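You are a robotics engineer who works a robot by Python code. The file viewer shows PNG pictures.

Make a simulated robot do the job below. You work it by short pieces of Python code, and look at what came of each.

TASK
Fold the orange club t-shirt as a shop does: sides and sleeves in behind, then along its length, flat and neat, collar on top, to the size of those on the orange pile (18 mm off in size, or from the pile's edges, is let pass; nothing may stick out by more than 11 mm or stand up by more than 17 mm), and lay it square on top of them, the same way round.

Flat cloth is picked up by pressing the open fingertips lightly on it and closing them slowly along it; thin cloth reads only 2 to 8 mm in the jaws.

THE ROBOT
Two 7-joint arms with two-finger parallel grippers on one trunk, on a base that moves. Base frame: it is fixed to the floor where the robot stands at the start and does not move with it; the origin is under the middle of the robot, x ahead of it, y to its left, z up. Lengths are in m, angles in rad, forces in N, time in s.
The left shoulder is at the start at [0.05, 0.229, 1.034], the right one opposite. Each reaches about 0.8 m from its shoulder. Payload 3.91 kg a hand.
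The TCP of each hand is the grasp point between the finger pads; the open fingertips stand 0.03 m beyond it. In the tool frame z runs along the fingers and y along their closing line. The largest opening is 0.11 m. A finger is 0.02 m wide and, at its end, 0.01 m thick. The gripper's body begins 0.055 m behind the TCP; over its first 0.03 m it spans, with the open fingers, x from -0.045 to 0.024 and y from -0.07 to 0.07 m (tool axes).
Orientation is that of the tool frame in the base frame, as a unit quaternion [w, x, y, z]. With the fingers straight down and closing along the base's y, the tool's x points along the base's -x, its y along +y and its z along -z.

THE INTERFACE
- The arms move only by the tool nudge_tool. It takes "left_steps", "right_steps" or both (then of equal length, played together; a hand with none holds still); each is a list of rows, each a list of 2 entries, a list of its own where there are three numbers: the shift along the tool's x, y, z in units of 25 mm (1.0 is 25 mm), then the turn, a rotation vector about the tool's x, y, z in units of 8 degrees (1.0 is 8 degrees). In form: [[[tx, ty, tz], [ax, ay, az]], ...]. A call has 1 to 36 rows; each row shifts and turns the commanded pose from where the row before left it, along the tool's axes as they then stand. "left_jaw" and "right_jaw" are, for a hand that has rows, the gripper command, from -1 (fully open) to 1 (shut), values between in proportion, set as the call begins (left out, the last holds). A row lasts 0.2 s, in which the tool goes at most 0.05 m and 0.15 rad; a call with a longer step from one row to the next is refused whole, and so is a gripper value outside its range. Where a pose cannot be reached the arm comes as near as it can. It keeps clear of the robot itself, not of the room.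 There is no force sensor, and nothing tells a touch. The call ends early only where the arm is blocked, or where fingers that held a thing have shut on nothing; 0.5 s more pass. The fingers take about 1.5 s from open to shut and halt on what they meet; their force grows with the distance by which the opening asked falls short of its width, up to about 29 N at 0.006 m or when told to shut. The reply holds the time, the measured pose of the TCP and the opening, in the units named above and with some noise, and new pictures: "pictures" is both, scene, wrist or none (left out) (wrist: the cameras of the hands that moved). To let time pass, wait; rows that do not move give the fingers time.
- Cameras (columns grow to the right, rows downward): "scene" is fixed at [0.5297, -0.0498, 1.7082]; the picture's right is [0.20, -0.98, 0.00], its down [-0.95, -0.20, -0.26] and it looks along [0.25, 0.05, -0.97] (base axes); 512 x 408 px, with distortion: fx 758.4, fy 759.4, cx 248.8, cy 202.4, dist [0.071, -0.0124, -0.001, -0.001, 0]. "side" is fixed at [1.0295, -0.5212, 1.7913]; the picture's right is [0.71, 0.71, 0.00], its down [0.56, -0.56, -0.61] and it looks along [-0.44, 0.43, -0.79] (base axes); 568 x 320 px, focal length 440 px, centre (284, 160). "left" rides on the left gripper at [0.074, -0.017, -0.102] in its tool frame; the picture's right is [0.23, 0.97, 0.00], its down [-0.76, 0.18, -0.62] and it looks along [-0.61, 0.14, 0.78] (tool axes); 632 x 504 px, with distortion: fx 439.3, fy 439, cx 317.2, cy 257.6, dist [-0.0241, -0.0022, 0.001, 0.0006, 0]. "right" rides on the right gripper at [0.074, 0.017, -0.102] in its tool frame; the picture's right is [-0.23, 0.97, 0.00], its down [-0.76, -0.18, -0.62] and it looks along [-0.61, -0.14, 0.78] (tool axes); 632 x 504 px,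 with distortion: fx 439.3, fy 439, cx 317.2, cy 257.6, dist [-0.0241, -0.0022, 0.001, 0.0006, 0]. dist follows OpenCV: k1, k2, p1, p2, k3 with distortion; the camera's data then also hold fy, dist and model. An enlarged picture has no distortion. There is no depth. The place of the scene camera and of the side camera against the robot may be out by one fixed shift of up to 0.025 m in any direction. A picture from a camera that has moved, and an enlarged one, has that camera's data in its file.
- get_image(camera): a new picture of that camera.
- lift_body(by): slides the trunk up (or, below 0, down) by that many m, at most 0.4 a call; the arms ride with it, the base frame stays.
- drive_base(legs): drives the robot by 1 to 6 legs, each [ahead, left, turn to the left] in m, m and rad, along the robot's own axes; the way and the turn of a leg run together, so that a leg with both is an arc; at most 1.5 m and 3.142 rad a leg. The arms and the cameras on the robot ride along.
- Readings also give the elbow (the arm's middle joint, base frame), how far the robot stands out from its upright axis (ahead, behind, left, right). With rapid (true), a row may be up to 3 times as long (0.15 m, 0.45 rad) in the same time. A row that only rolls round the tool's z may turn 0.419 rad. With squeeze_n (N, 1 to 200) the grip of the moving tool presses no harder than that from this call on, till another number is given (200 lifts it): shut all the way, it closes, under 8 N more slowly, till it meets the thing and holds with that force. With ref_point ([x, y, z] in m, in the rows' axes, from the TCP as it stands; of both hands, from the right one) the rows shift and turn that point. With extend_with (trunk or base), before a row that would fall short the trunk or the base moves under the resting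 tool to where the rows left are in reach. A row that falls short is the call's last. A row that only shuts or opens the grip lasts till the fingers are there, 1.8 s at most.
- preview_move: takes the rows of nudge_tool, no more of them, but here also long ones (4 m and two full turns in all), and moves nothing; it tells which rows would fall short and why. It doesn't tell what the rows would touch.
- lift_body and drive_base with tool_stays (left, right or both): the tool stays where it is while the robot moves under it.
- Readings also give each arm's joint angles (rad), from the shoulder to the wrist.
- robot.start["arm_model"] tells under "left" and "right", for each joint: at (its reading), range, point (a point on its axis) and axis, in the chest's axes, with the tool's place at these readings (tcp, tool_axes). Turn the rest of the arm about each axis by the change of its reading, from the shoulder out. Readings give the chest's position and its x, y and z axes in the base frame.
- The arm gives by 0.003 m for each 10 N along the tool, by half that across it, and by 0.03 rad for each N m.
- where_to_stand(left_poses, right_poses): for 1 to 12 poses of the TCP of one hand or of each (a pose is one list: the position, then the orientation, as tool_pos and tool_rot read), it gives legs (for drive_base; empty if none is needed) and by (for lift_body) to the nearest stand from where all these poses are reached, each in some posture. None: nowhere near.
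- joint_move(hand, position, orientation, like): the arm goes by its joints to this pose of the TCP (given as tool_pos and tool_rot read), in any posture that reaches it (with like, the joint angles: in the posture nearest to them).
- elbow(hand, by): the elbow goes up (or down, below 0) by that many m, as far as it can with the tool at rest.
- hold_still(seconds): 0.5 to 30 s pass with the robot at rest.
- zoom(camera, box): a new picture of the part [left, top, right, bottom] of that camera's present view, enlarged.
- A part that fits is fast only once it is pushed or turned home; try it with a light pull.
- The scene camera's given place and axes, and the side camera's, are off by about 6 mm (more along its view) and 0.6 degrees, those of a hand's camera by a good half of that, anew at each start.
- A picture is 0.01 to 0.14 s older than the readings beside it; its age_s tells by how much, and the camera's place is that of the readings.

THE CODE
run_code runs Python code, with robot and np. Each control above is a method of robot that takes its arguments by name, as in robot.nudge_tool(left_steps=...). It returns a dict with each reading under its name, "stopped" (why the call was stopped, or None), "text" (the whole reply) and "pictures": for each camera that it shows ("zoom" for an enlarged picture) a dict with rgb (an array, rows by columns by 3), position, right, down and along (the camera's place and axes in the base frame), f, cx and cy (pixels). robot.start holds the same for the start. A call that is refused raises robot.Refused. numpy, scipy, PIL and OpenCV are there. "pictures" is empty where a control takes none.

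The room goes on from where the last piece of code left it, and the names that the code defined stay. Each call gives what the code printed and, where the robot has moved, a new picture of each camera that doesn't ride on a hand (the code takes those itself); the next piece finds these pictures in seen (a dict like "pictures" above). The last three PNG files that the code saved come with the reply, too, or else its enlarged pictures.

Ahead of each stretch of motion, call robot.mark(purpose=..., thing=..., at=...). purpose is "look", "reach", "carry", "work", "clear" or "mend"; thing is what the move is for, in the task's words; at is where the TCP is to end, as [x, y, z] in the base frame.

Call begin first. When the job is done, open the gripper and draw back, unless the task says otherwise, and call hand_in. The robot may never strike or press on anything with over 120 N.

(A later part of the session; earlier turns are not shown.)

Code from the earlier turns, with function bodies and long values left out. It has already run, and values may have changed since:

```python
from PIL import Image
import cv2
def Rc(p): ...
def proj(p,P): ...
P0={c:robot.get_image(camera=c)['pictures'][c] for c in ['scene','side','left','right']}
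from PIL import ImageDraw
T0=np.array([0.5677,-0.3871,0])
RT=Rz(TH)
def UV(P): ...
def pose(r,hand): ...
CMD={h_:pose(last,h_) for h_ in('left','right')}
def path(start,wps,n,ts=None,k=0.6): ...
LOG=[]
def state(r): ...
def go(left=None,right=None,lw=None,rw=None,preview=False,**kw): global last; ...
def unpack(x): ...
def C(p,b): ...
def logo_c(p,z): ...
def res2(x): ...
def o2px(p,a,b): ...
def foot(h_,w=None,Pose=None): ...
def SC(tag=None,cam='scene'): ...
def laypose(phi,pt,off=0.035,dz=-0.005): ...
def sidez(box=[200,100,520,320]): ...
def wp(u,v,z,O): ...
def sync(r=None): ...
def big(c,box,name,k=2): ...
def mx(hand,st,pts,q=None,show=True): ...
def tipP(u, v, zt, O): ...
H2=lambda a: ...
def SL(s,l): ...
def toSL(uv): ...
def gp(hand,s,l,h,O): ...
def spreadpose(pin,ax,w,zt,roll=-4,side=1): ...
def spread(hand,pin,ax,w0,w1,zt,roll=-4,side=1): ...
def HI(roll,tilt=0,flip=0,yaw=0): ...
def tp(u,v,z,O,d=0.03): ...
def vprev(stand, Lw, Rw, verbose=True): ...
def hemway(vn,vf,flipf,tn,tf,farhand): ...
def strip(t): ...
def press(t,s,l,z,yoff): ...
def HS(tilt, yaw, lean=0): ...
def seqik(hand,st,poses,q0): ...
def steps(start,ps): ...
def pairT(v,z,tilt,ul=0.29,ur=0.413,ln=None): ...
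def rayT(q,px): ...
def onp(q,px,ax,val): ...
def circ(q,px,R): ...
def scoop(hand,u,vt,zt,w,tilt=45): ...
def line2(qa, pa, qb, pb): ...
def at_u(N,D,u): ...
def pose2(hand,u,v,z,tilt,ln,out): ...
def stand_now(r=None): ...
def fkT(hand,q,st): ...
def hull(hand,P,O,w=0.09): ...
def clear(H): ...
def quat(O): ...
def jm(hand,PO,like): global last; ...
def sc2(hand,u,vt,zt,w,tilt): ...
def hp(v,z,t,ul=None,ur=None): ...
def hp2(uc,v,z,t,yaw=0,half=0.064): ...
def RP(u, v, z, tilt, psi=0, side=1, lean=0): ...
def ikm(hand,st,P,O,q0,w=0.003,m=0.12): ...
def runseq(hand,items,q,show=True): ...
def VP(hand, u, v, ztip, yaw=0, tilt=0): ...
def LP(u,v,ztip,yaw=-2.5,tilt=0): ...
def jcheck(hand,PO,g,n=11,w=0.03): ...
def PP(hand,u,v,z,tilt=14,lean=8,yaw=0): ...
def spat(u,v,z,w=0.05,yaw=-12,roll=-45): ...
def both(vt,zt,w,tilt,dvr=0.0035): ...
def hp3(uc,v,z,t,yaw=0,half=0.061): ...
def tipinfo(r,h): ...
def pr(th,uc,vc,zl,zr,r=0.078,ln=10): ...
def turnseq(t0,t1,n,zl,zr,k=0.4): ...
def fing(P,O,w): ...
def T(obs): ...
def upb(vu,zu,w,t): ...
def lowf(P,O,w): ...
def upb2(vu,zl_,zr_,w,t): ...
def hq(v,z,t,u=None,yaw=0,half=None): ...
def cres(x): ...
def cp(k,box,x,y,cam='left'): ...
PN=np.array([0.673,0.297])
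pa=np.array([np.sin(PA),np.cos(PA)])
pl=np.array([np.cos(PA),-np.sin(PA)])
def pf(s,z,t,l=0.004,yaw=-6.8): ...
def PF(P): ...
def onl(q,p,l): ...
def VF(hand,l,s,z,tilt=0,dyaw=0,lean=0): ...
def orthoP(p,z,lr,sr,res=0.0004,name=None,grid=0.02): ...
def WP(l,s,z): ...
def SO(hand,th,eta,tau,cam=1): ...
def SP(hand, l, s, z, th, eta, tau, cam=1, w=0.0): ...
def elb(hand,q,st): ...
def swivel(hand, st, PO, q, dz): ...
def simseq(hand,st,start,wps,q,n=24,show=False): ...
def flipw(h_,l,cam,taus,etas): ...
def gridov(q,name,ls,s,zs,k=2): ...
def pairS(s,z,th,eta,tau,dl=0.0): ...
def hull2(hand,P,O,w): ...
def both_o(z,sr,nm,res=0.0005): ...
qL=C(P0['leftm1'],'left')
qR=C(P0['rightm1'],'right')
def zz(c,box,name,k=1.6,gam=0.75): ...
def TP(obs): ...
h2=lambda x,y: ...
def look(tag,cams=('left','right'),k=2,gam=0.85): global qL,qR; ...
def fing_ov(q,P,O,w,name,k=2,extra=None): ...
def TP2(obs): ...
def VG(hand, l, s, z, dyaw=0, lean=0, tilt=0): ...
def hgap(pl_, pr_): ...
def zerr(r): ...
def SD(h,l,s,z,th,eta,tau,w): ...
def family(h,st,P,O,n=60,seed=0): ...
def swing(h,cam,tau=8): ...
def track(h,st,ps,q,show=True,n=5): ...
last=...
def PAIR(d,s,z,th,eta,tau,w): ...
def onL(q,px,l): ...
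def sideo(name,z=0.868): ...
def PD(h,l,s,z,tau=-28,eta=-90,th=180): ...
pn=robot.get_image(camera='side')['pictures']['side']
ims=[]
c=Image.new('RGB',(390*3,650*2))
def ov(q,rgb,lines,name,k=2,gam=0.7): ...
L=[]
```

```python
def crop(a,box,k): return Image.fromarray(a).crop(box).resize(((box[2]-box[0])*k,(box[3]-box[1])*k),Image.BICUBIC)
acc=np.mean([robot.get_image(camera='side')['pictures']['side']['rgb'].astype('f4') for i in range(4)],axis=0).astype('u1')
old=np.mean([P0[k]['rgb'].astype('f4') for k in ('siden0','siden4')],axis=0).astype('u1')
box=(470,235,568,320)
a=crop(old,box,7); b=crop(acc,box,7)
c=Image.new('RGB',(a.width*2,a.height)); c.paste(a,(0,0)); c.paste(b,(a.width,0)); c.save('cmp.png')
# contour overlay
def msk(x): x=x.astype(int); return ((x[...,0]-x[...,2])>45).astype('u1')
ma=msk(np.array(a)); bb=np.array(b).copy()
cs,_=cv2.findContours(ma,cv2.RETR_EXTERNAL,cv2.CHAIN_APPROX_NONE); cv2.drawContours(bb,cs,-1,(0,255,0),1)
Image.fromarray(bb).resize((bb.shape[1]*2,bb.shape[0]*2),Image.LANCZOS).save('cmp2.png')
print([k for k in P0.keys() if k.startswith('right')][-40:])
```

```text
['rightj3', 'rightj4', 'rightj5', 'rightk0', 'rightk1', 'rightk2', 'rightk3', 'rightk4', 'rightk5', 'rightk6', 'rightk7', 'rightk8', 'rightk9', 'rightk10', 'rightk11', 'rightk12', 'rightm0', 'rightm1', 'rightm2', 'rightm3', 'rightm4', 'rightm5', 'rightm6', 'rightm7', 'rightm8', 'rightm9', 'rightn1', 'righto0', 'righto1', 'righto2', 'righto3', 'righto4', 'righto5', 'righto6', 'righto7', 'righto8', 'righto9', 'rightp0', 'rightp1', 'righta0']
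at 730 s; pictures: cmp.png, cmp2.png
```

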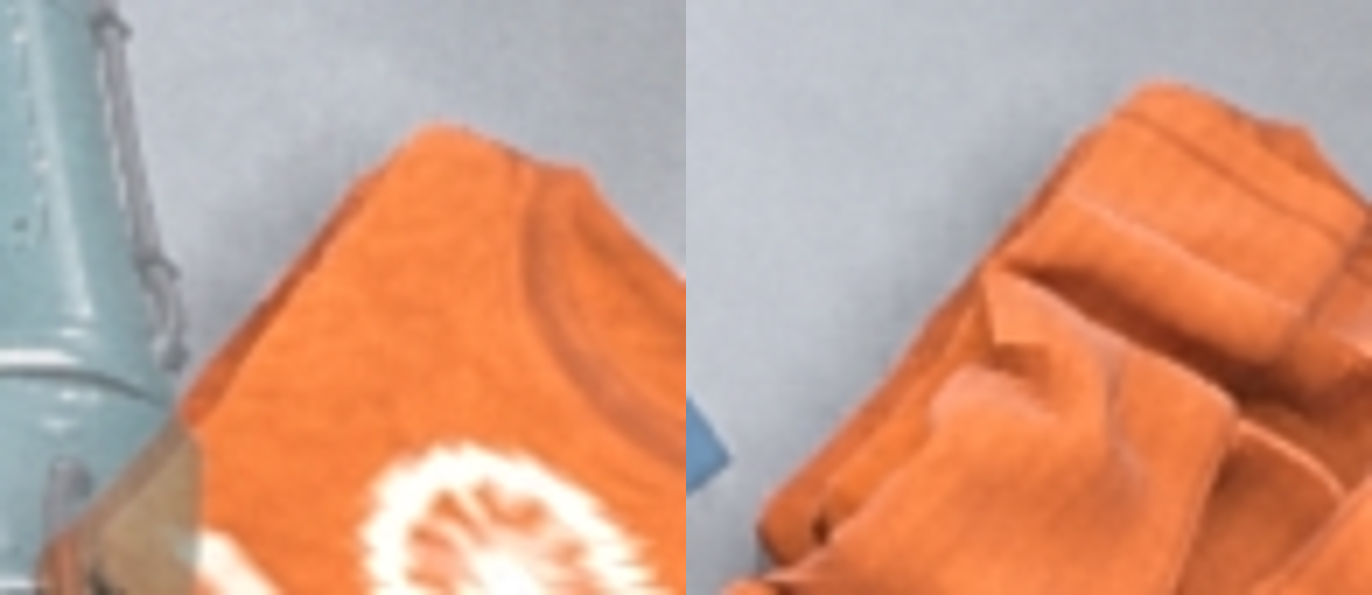

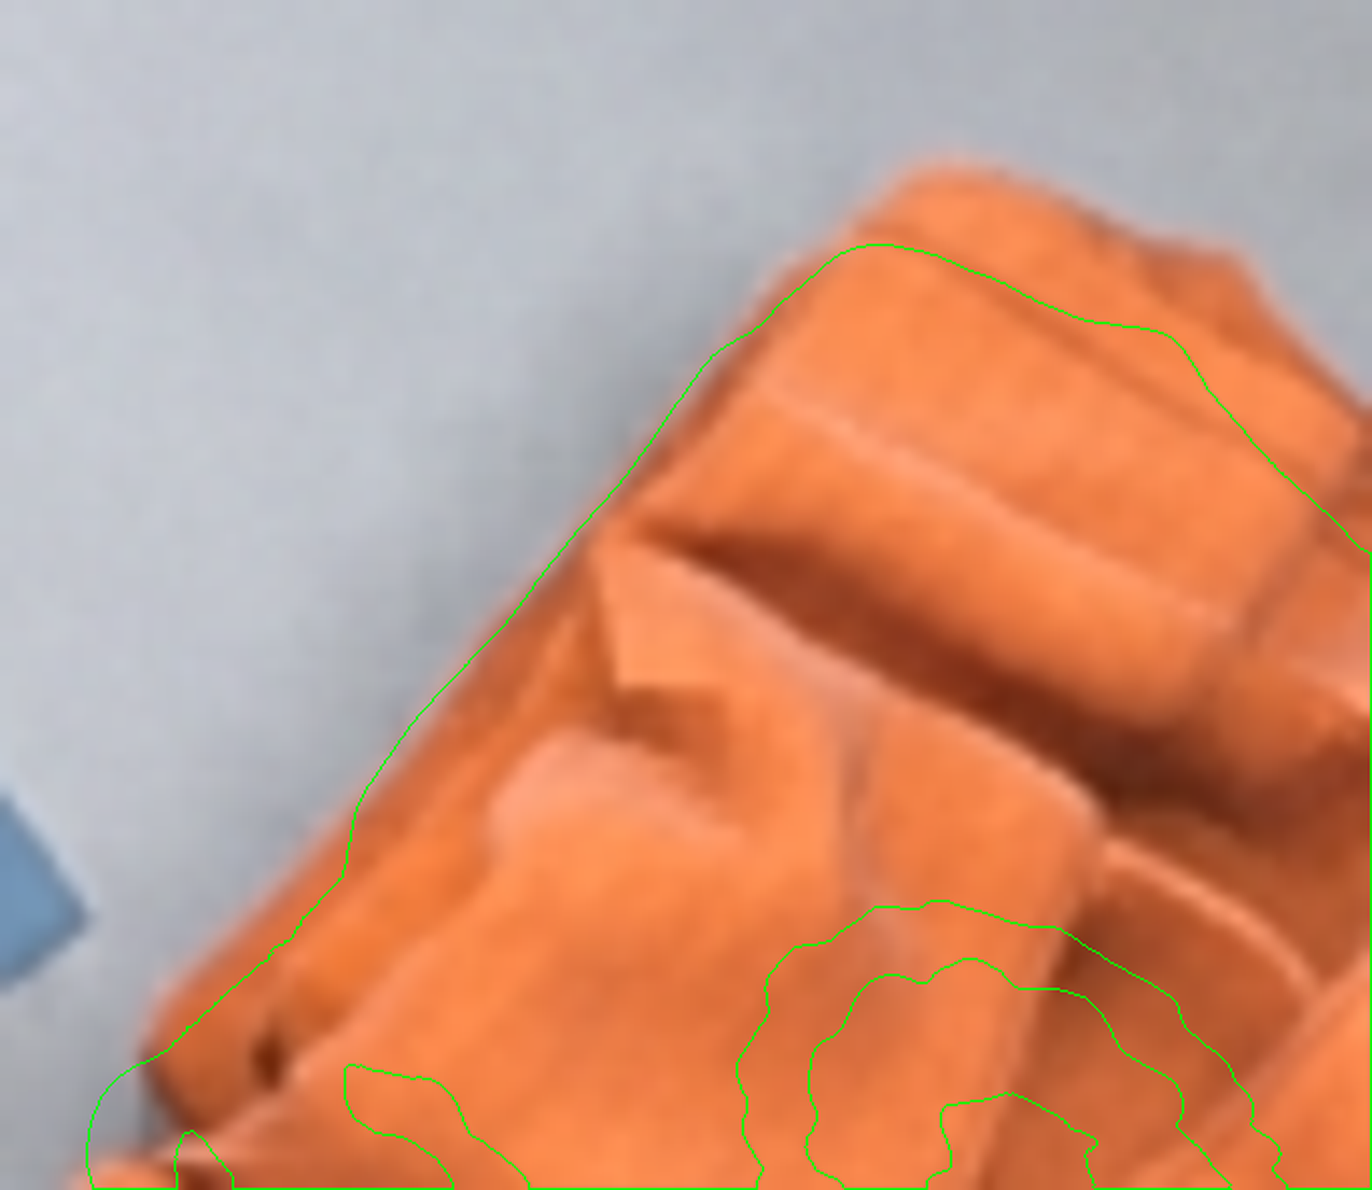

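```python
DS=0.017
z1=zz('right',[330,20,530,200],'rz.png',2,0.55)
z2=zz('left',[140,0,400,160],'lz.png',2,0.6)
z3=zz('scene',[330,0,512,300],'sc.png',2)
```

```text
rz.png (1264, 1008)
lz.png (1264, 1008)
sc.png (1024, 820)
at 730 s; pictures: rz.png, lz.png, sc.png
```

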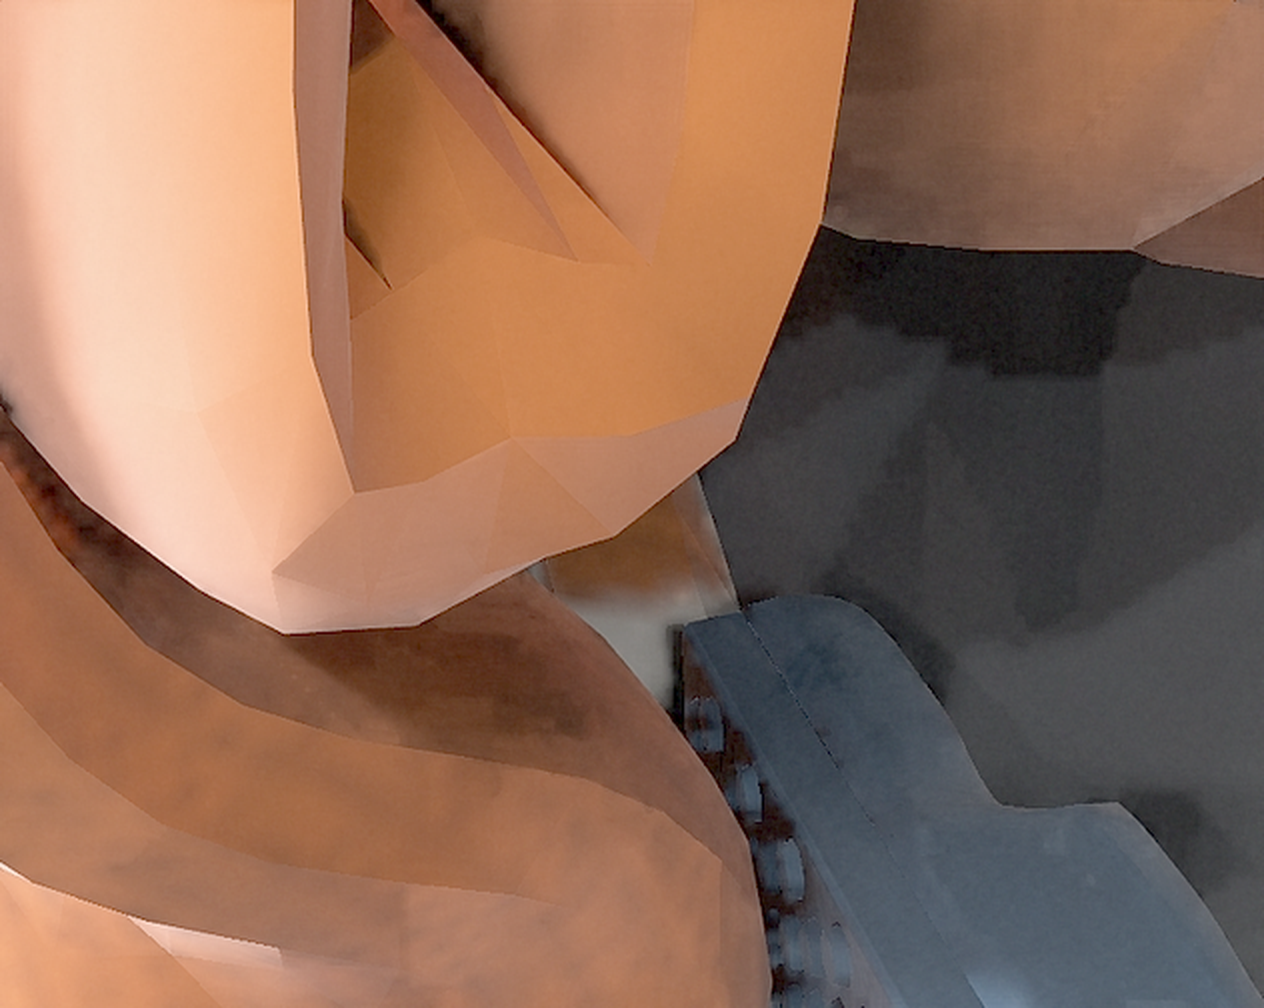

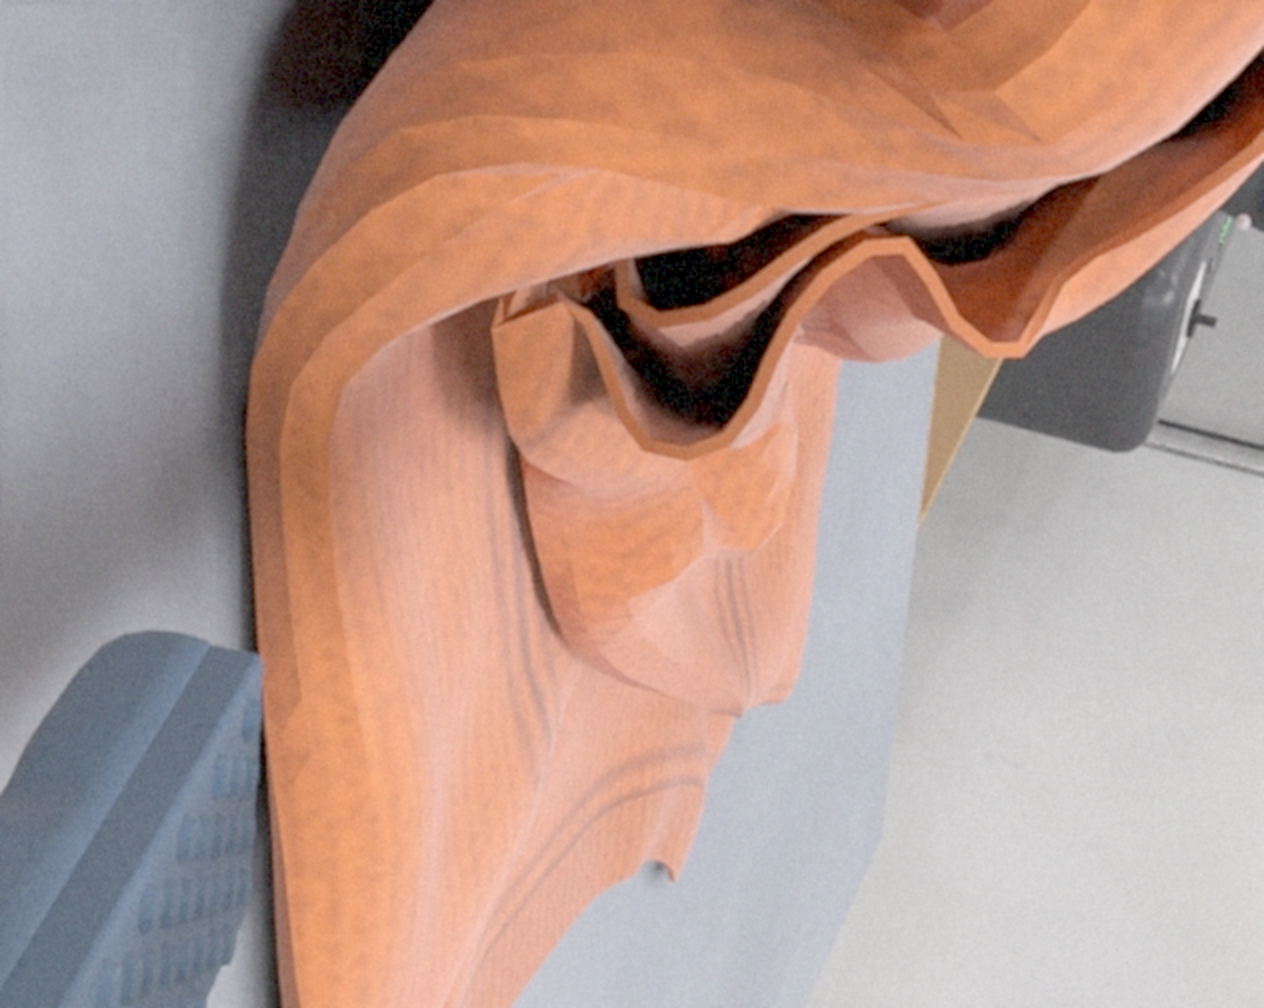

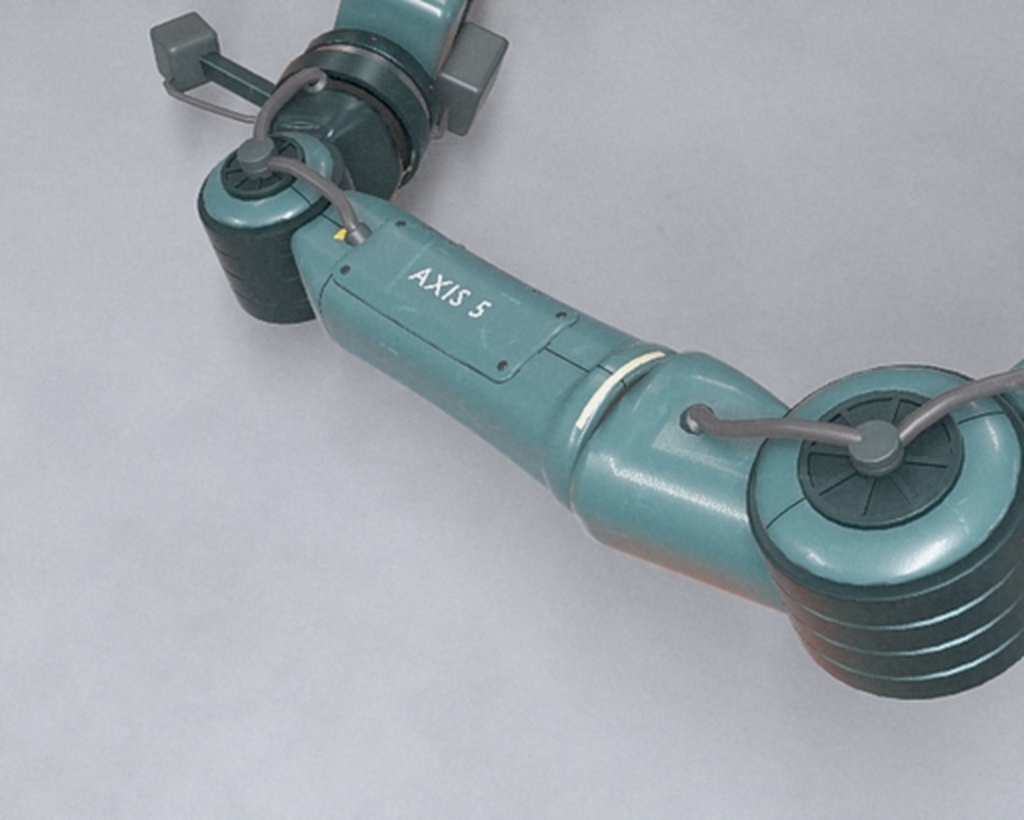

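```python
tR=SD('right',0.033,-0.028,0.864,182,-15,8,0.08)
tL=SD('left',-0.130,0.006,0.8165,186,-15,2,0.08)
R=path(CMD['right'],[tR],8); L=path(CMD['left'],[tL],8)
go(L,R,preview=True)
robot.mark(purpose='mend',thing='orange club t-shirt',at=[float(x) for x in tR[0]])
r=go(L,R)
print(zerr(r))
look('a1')
zz('side',[440,220,568,320],'side_z.png',2)
```

```text
every row is in reach
left uvz [0.5268 0.3209 0.8633] err mm [0.5 0.2 0.5] rot 0.2 w 0.0803 q [ 1.17  0.81 -1.75  1.3  -0.1   0.92 -0.56]
right uvz [0.7201 0.2654 0.9111] err mm [-0.1  1.   0.7] rot 0.3 w 0.0801 q [ 1.35  0.66 -1.87  1.33 -0.1   0.99 -0.38]
t 731.7 stopped None chest [ 0.5612 -0.1913  1.1583]
["left joints allow a turn about the tool's z of: [2.793, -4.014]", "right joints allow a turn about the tool's z of: [3.84, -2.967]"]
{'left': 0.5, 'right': 0.7}
side_z.png (1136, 640)
at 732 s; pictures: scene, side, left.png, right.png, side_z.png
```

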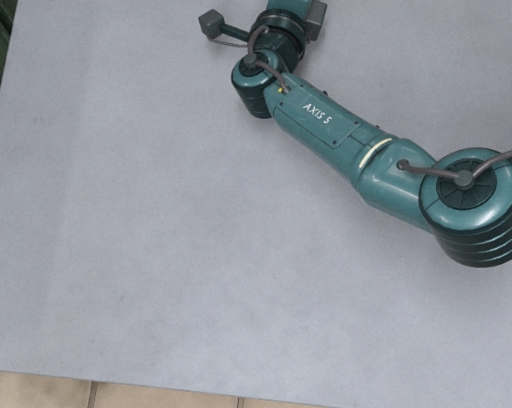

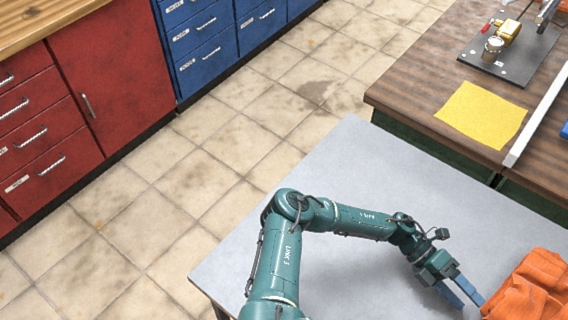

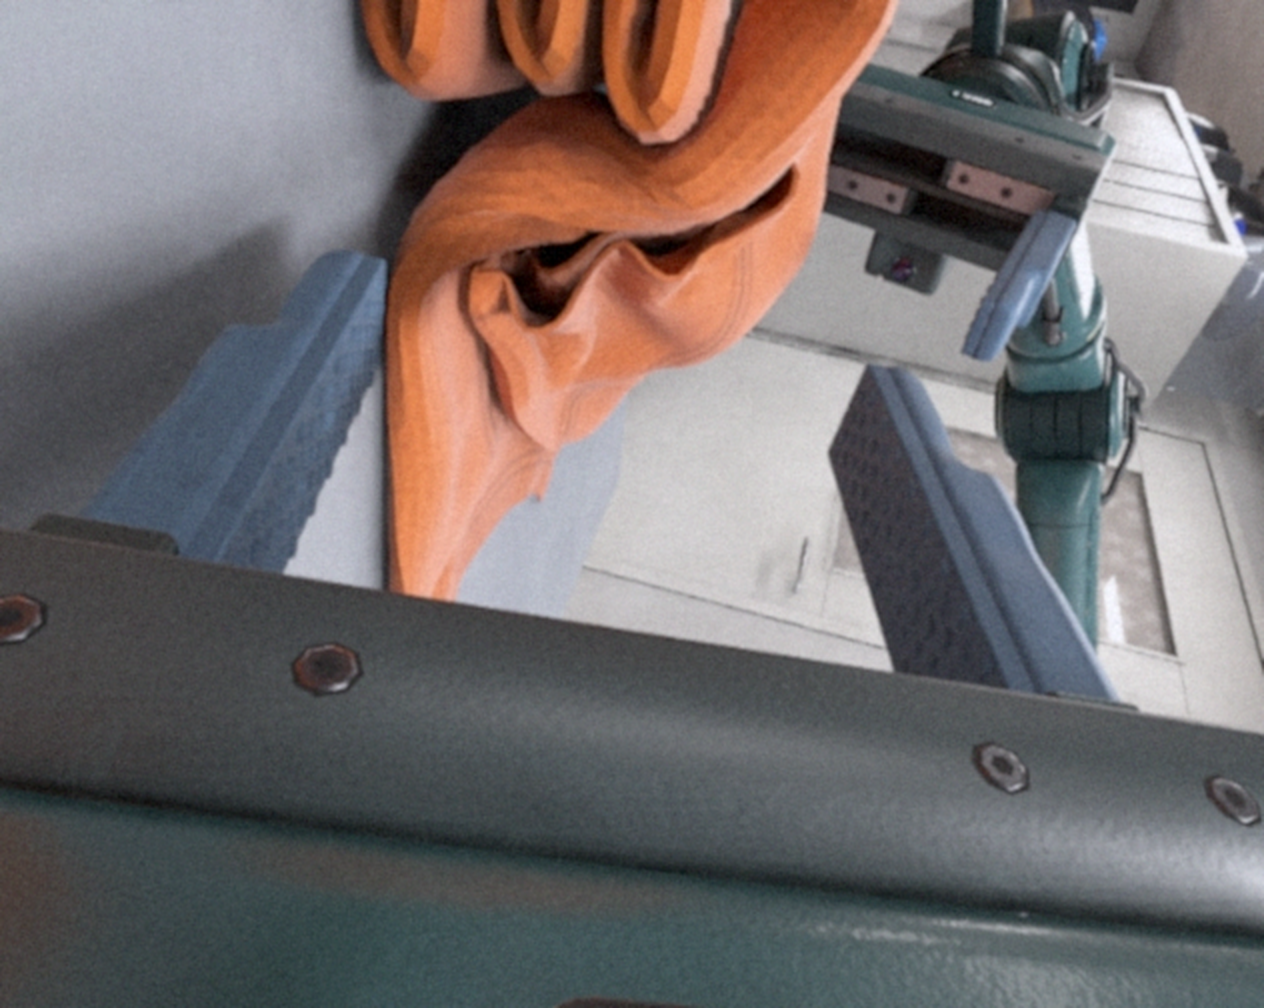

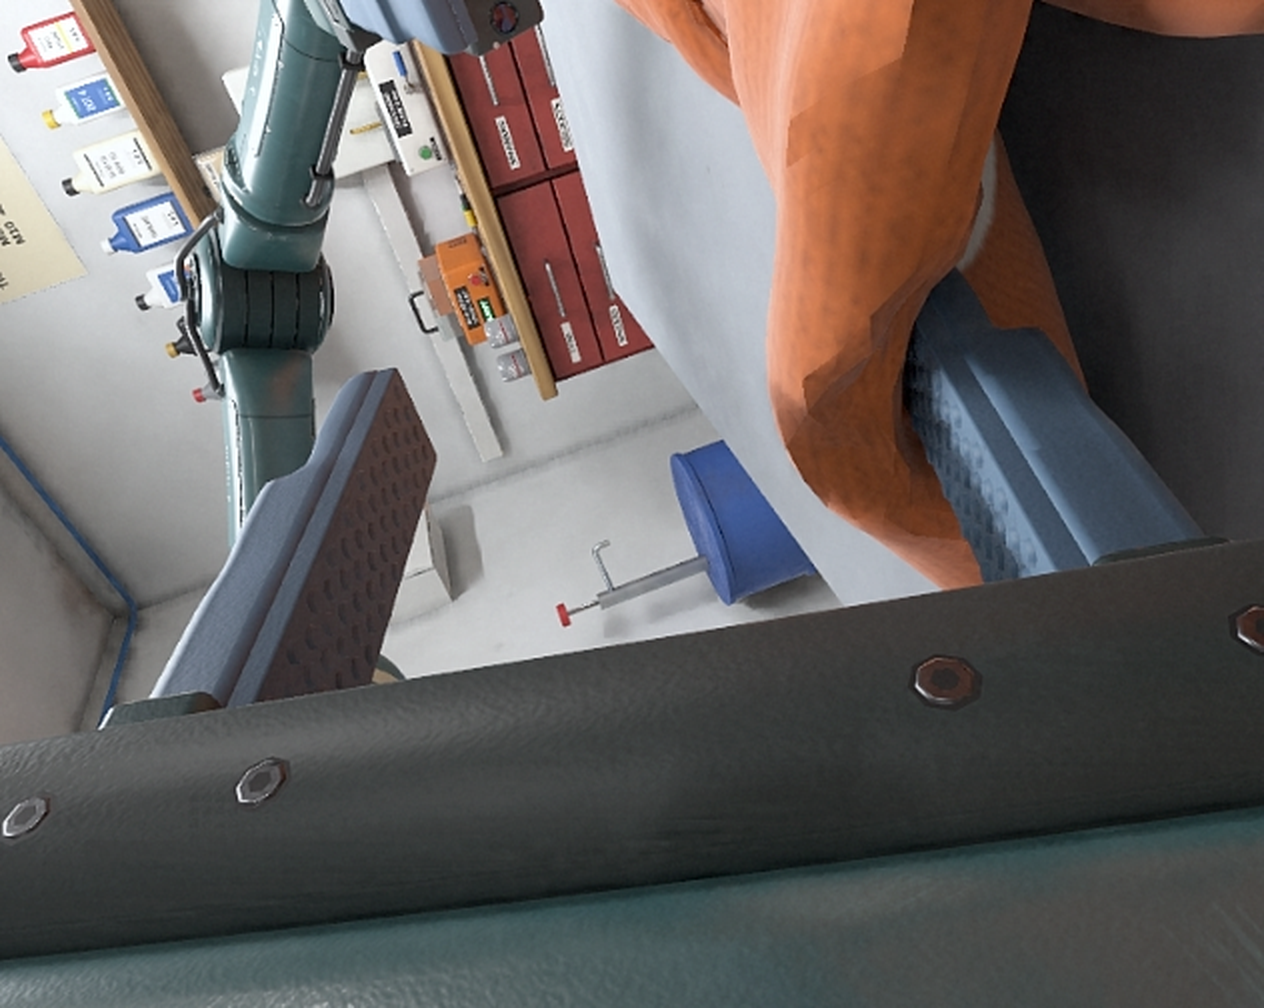

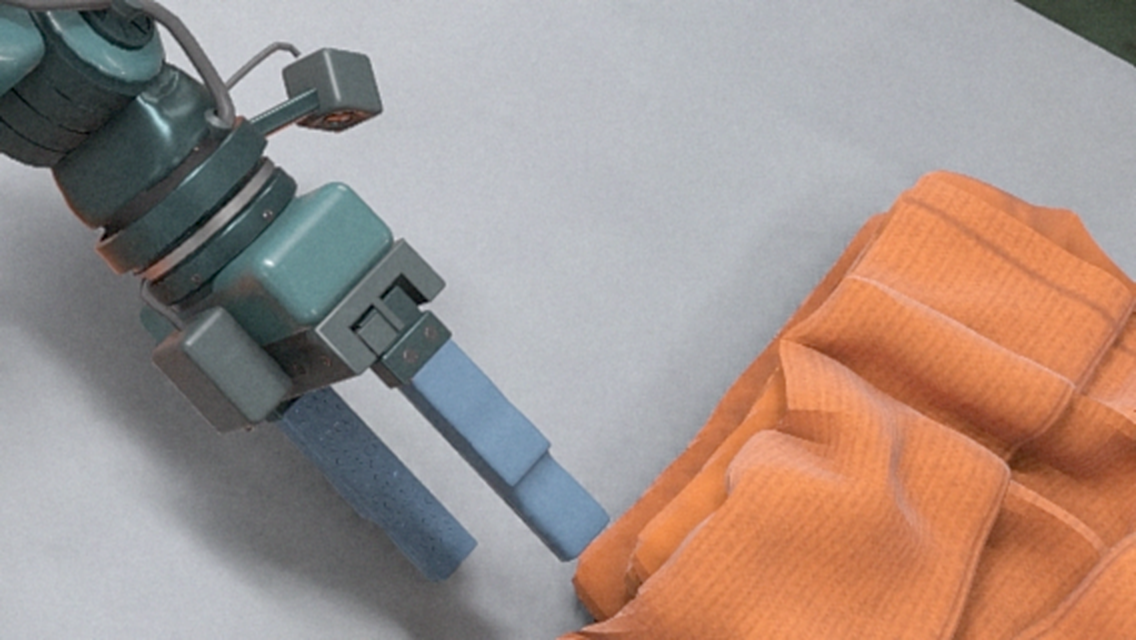

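```python
def side_grid(q,rgb,l,name,sr=(-0.14,0.10),zr=(0.80,0.92),k=2,gam=0.7,step=0.02):
    a=(255*(rgb/255.)**gam).astype('u1'); im=Image.fromarray(a).resize((632*k,504*k),Image.LANCZOS); d=ImageDraw.Draw(im,'RGBA')
    def line(pts,col,lab):
        Pw=np.array([WP(*p) for p in pts]); c=(Pw-np.array(q['position']))@Rc(q).T
        px=proj(q,Pw)*k; ok=(c[:,2]>0.01)&((c[:,0]**2+c[:,1]**2)<2*c[:,2]**2)
        for i in range(len(px)-1):
            if ok[i] and ok[i+1]: d.line([tuple(px[i]),tuple(px[i+1])],fill=col,width=1)
        ins=[i for i in range(len(px)) if ok[i] and 0<px[i,0]<632*k-40 and 0<px[i,1]<504*k-10]
        if ins: d.text(tuple(px[ins[0]]),lab,fill=(255,255,0,255))
    for s in np.arange(sr[0],sr[1]+1e-6,step): line([(l,s,z) for z in np.linspace(zr[0],zr[1],25)],(0,255,255,120),f's{s:.2f}')
    for z in np.arange(zr[0],zr[1]+1e-6,step): line([(l,s,z) for s in np.linspace(sr[1],sr[0],50)],(0,255,0,120),f'z{z:.2f}')
    im.save(name)
def side_ortho(q,l,sr,zr,res=0.0003,name=None,gam=0.7,grid=0.02):
    ss=np.arange(sr[0],sr[1],res); zs=np.arange(zr[1],zr[0],-res); Z,S=np.meshgrid(zs,ss,indexing='ij')
    uv=PN+S.reshape(-1,1)*pa+l*pl
    Pw=np.c_[uv,Z.reshape(-1)]@RT.T+T0
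    px_=proj(q,Pw).astype('f4'); c=(Pw-np.array(q['position']))@Rc(q).T; px_[(c[:,2]<0.01)|((c[:,0]**2+c[:,1]**2)>2*c[:,2]**2)]=-10
    im=cv2.remap(q['rgb'],px_[:,0].reshape(S.shape),px_[:,1].reshape(S.shape),cv2.INTER_CUBIC)
    im=(255*(im/255.)**gam).astype('u1')
    I=Image.fromarray(im); d=ImageDraw.Draw(I,'RGBA')
    for g in np.arange(np.ceil(zr[0]/grid)*grid,zr[1],grid):
        r=(zr[1]-g)/res; d.line([(0,r),(I.width,r)],fill=(0,255,255,70)); d.text((2,r-10),f'{g:.2f}',fill=(255,255,0,255))
    for g in np.arange(np.ceil(sr[0]/grid)*grid,sr[1],grid):
        r=(g-sr[0])/res; d.line([(r,0),(r,I.height)],fill=(0,255,255,70)); d.text((r+2,2),f'{g:.2f}',fill=(255,255,0,255))
    if name: I.save(name)
    return I
def both_s(ll,lr,sr,zr,name,res=0.00025):
    a=side_ortho(qL,ll,sr,zr,res); b=side_ortho(qR,lr,sr,zr,res)
    c=Image.new('RGB',(a.width,a.height*2+6)); c.paste(a,(0,0)); c.paste(b,(0,a.height+6)); c.save(name)
both_s(-0.10,0.075,(-0.16,0.10),(0.78,0.93),'ss.png')
both_o(0.806,(-0.18,0.06),'oo.png')
```

```text
at 732 s; pictures: ss.png, oo.png
```

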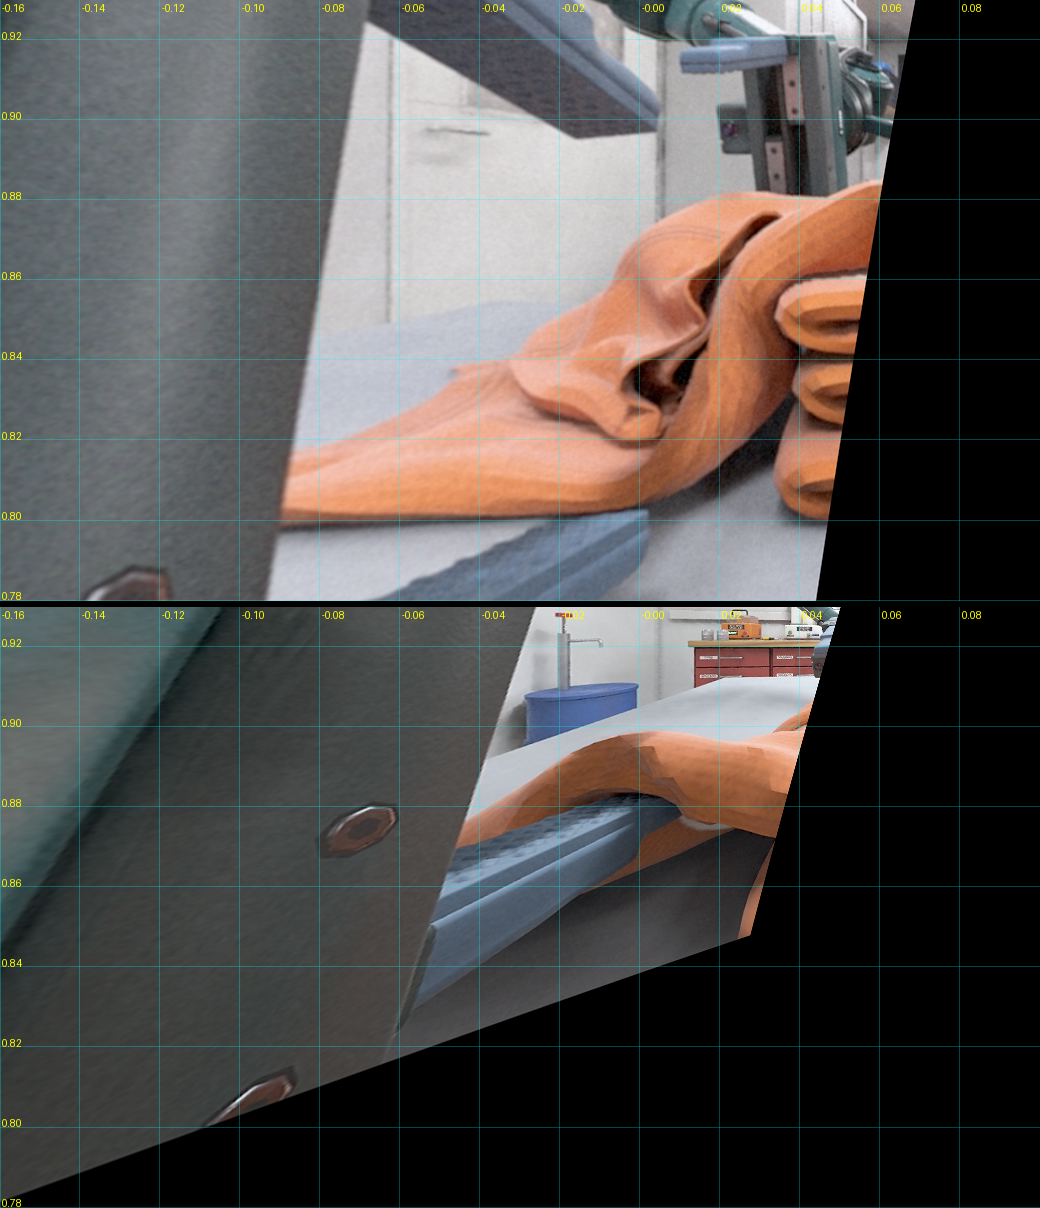

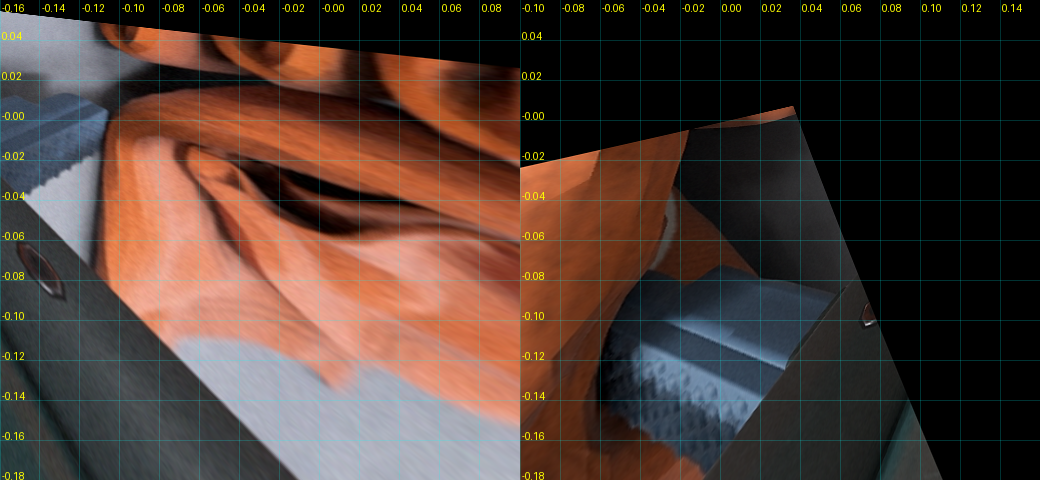

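```python
def tipinfo(r,h):
    P,O=pose(r,h); w=r[h+'_opening'] if (h+'_opening') in r else None
    return P,O,w
print([k for k in LOG[-1].keys()])
for r in LOG[-26:]:
    s=f"t{r.get('time',0):.0f} "
    for h in('left','right'):
        P,O=pose(r,h); w=[v for k,v in r.items() if k.startswith(h) and ('open' in k or 'width' in k or 'jaw' in k)]
        w=float(w[0]) if w else 0
        y=O[:,1] if O[2,1]>0 else -O[:,1]
        t=PF(UV(P+O[:,2]*0.03-y*w/2))
        s+=f" | {h[0]} lowtip {np.round(t,3)} zdir {np.round(PF(UV(P+O[:,2]))-PF(UV(P)),2)} w {w:.3f}"
    print(s)
ks=['m6','m7','m8','m9','n1','o0','o1','o2','o3','o4','o5','o6','o7','o8','o9','p0']
for h in('left','right'):
    c=Image.new('RGB',(4*400,4*319))
    for i,k in enumerate(ks):
        im=Image.fromarray((255*(P0[h+k]['rgb']/255.)**0.8).astype('u1')).resize((400,319),Image.LANCZOS); ImageDraw.Draw(im).text((5,5),k,fill='yellow'); c.paste(im,((i%4)*400,(i//4)*319))
    c.save(h+'_hist.png')
```

```text
['stopped', 'text', 'time', 'left_tool_pos', 'left_tool_rot', 'left_width', 'left_joint angles', 'left_elbow', 'right_tool_pos', 'right_tool_rot', 'right_width', 'right_joint angles', 'right_elbow', "left joints allow a turn about the tool's z of", "right joints allow a turn about the tool's z of", 'trunk travel left (down, up)', 'robot x, y, heading', 'stands out', 'chest position', 'chest axes', 'pictures']
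t668  | l lowtip [-0.093  0.179  0.865] zdir [ 0.21  0.46 -0.86] w 0.000 | r lowtip [0.049 0.179 0.877] zdir [-0.21  0.49 -0.85] w 0.000
t670  | l lowtip [-0.072  0.172  0.906] zdir [ 0.2   0.4  -0.89] w 0.000 | r lowtip [0.076 0.171 0.915] zdir [-0.19  0.43 -0.88] w 0.000
t672  | l lowtip [-0.085  0.061  0.934] zdir [ 0.14  0.21 -0.97] w 0.100 | r lowtip [0.081 0.061 0.941] zdir [-0.14  0.21 -0.97] w 0.100
t674  | l lowtip [-0.062  0.067  0.863] zdir [ 0.27  0.   -0.96] w 0.100 | r lowtip [0.057 0.066 0.872] zdir [-0.26  0.01 -0.97] w 0.100
t677  | l lowtip [-0.075  0.04   0.947] zdir [ 0.18  0.05 -0.98] w 0.100 | r lowtip [0.072 0.04  0.954] zdir [-0.17  0.05 -0.98] w 0.100
t679  | l lowtip [-0.086 -0.161  0.929] zdir [ 0.17  0.01 -0.98] w 0.100 | r lowtip [ 0.091 -0.16   0.93 ] zdir [-0.17  0.   -0.99] w 0.100
t681  | l lowtip [-0.066 -0.176  0.805] zdir [ 0.26  0.01 -0.97] w 0.000 | r lowtip [ 0.074 -0.174  0.808] zdir [-0.26  0.   -0.97] w 0.000
t683  | l lowtip [-0.075 -0.185  0.873] zdir [ 0.3   0.03 -0.95] w 0.000 | r lowtip [ 0.083 -0.183  0.877] zdir [-0.3   0.03 -0.95] w 0.000
t685  | l lowtip [-0.151 -0.179  0.941] zdir [ 0.42  0.16 -0.89] w 0.100 | r lowtip [ 0.162 -0.179  0.942] zdir [-0.42  0.16 -0.89] w 0.100
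t695  | l lowtip [-0.119 -0.008  0.82 ] zdir [ 0.96 -0.11 -0.27] w 0.080 | r lowtip [ 0.125 -0.008  0.82 ] zdir [-0.96 -0.11 -0.27] w 0.080
t698  | l lowtip [-0.029 -0.017  0.817] zdir [ 0.96 -0.11 -0.27] w 0.080 | r lowtip [ 0.035 -0.017  0.816] zdir [-0.96 -0.11 -0.27] w 0.080
t700  | l lowtip [-0.029 -0.017  0.817] zdir [ 0.96 -0.11 -0.27] w 0.080 | r lowtip [ 0.034 -0.119  0.816] zdir [-0.96 -0.12 -0.27] w 0.080
t704  | l lowtip [-0.133 -0.001  0.876] zdir [ 0.91 -0.04 -0.41] w 0.080 | r lowtip [ 0.034 -0.119  0.816] zdir [-0.96 -0.12 -0.26] w 0.080
t707  | l lowtip [-0.043  0.033  0.94 ] zdir [ 0.67  0.08 -0.74] w 0.000 | r lowtip [ 0.033 -0.119  0.816] zdir [-0.96 -0.12 -0.26] w 0.080
t709  | l lowtip [0.016 0.045 0.866] zdir [ 0.57  0.14 -0.81] w 0.000 | r lowtip [ 0.034 -0.119  0.816] zdir [-0.96 -0.12 -0.27] w 0.080
t709  | l lowtip [0.016 0.045 0.865] zdir [ 0.57  0.14 -0.81] w 0.000 | r lowtip [ 0.034 -0.12   0.816] zdir [-0.96 -0.12 -0.27] w 0.080
t712  | l lowtip [0.008 0.134 0.864] zdir [ 0.57  0.14 -0.81] w 0.000 | r lowtip [ 0.033 -0.085  0.816] zdir [-0.96 -0.12 -0.26] w 0.080
t713  | l lowtip [-0.002  0.126  0.935] zdir [ 0.55  0.12 -0.83] w 0.000 | r lowtip [ 0.033 -0.085  0.816] zdir [-0.96 -0.12 -0.26] w 0.080
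t714  | l lowtip [-0.072  0.099  0.966] zdir [ 0.53  0.07 -0.85] w 0.089 | r lowtip [ 0.033 -0.085  0.816] zdir [-0.96 -0.12 -0.26] w 0.080
t717  | l lowtip [0.006 0.034 0.865] zdir [ 0.57  0.14 -0.81] w 0.000 | r lowtip [ 0.033 -0.085  0.816] zdir [-0.96 -0.13 -0.26] w 0.080
t720  | l lowtip [0.004 0.121 0.864] zdir [ 0.57  0.14 -0.81] w 0.000 | r lowtip [ 0.032 -0.019  0.816] zdir [-0.96 -0.11 -0.27] w 0.080
t721  | l lowtip [-0.009  0.106  0.934] zdir [ 0.56  0.11 -0.82] w 0.000 | r lowtip [ 0.032 -0.019  0.815] zdir [-0.96 -0.12 -0.27] w 0.080
t723  | l lowtip [-0.093  0.05   0.962] zdir [ 0.56  0.04 -0.83] w 0.080 | r lowtip [ 0.032 -0.019  0.815] zdir [-0.96 -0.12 -0.27] w 0.080
t726  | l lowtip [-0.15  -0.019  0.908] zdir [ 0.86 -0.1  -0.5 ] w 0.080 | r lowtip [ 0.032 -0.019  0.815] zdir [-0.96 -0.12 -0.27] w 0.080
t729  | l lowtip [-0.145 -0.011  0.825] zdir [ 0.94 -0.18 -0.28] w 0.080 | r lowtip [ 0.032 -0.019  0.815] zdir [-0.96 -0.12 -0.27] w 0.080
t732  | l lowtip [-0.129  0.006  0.817] zdir [ 0.97 -0.01 -0.26] w 0.080 | r lowtip [ 0.033 -0.027  0.865] zdir [-0.96 -0.13 -0.26] w 0.080
at 732 s; pictures: left_hist.png, right_hist.png
```

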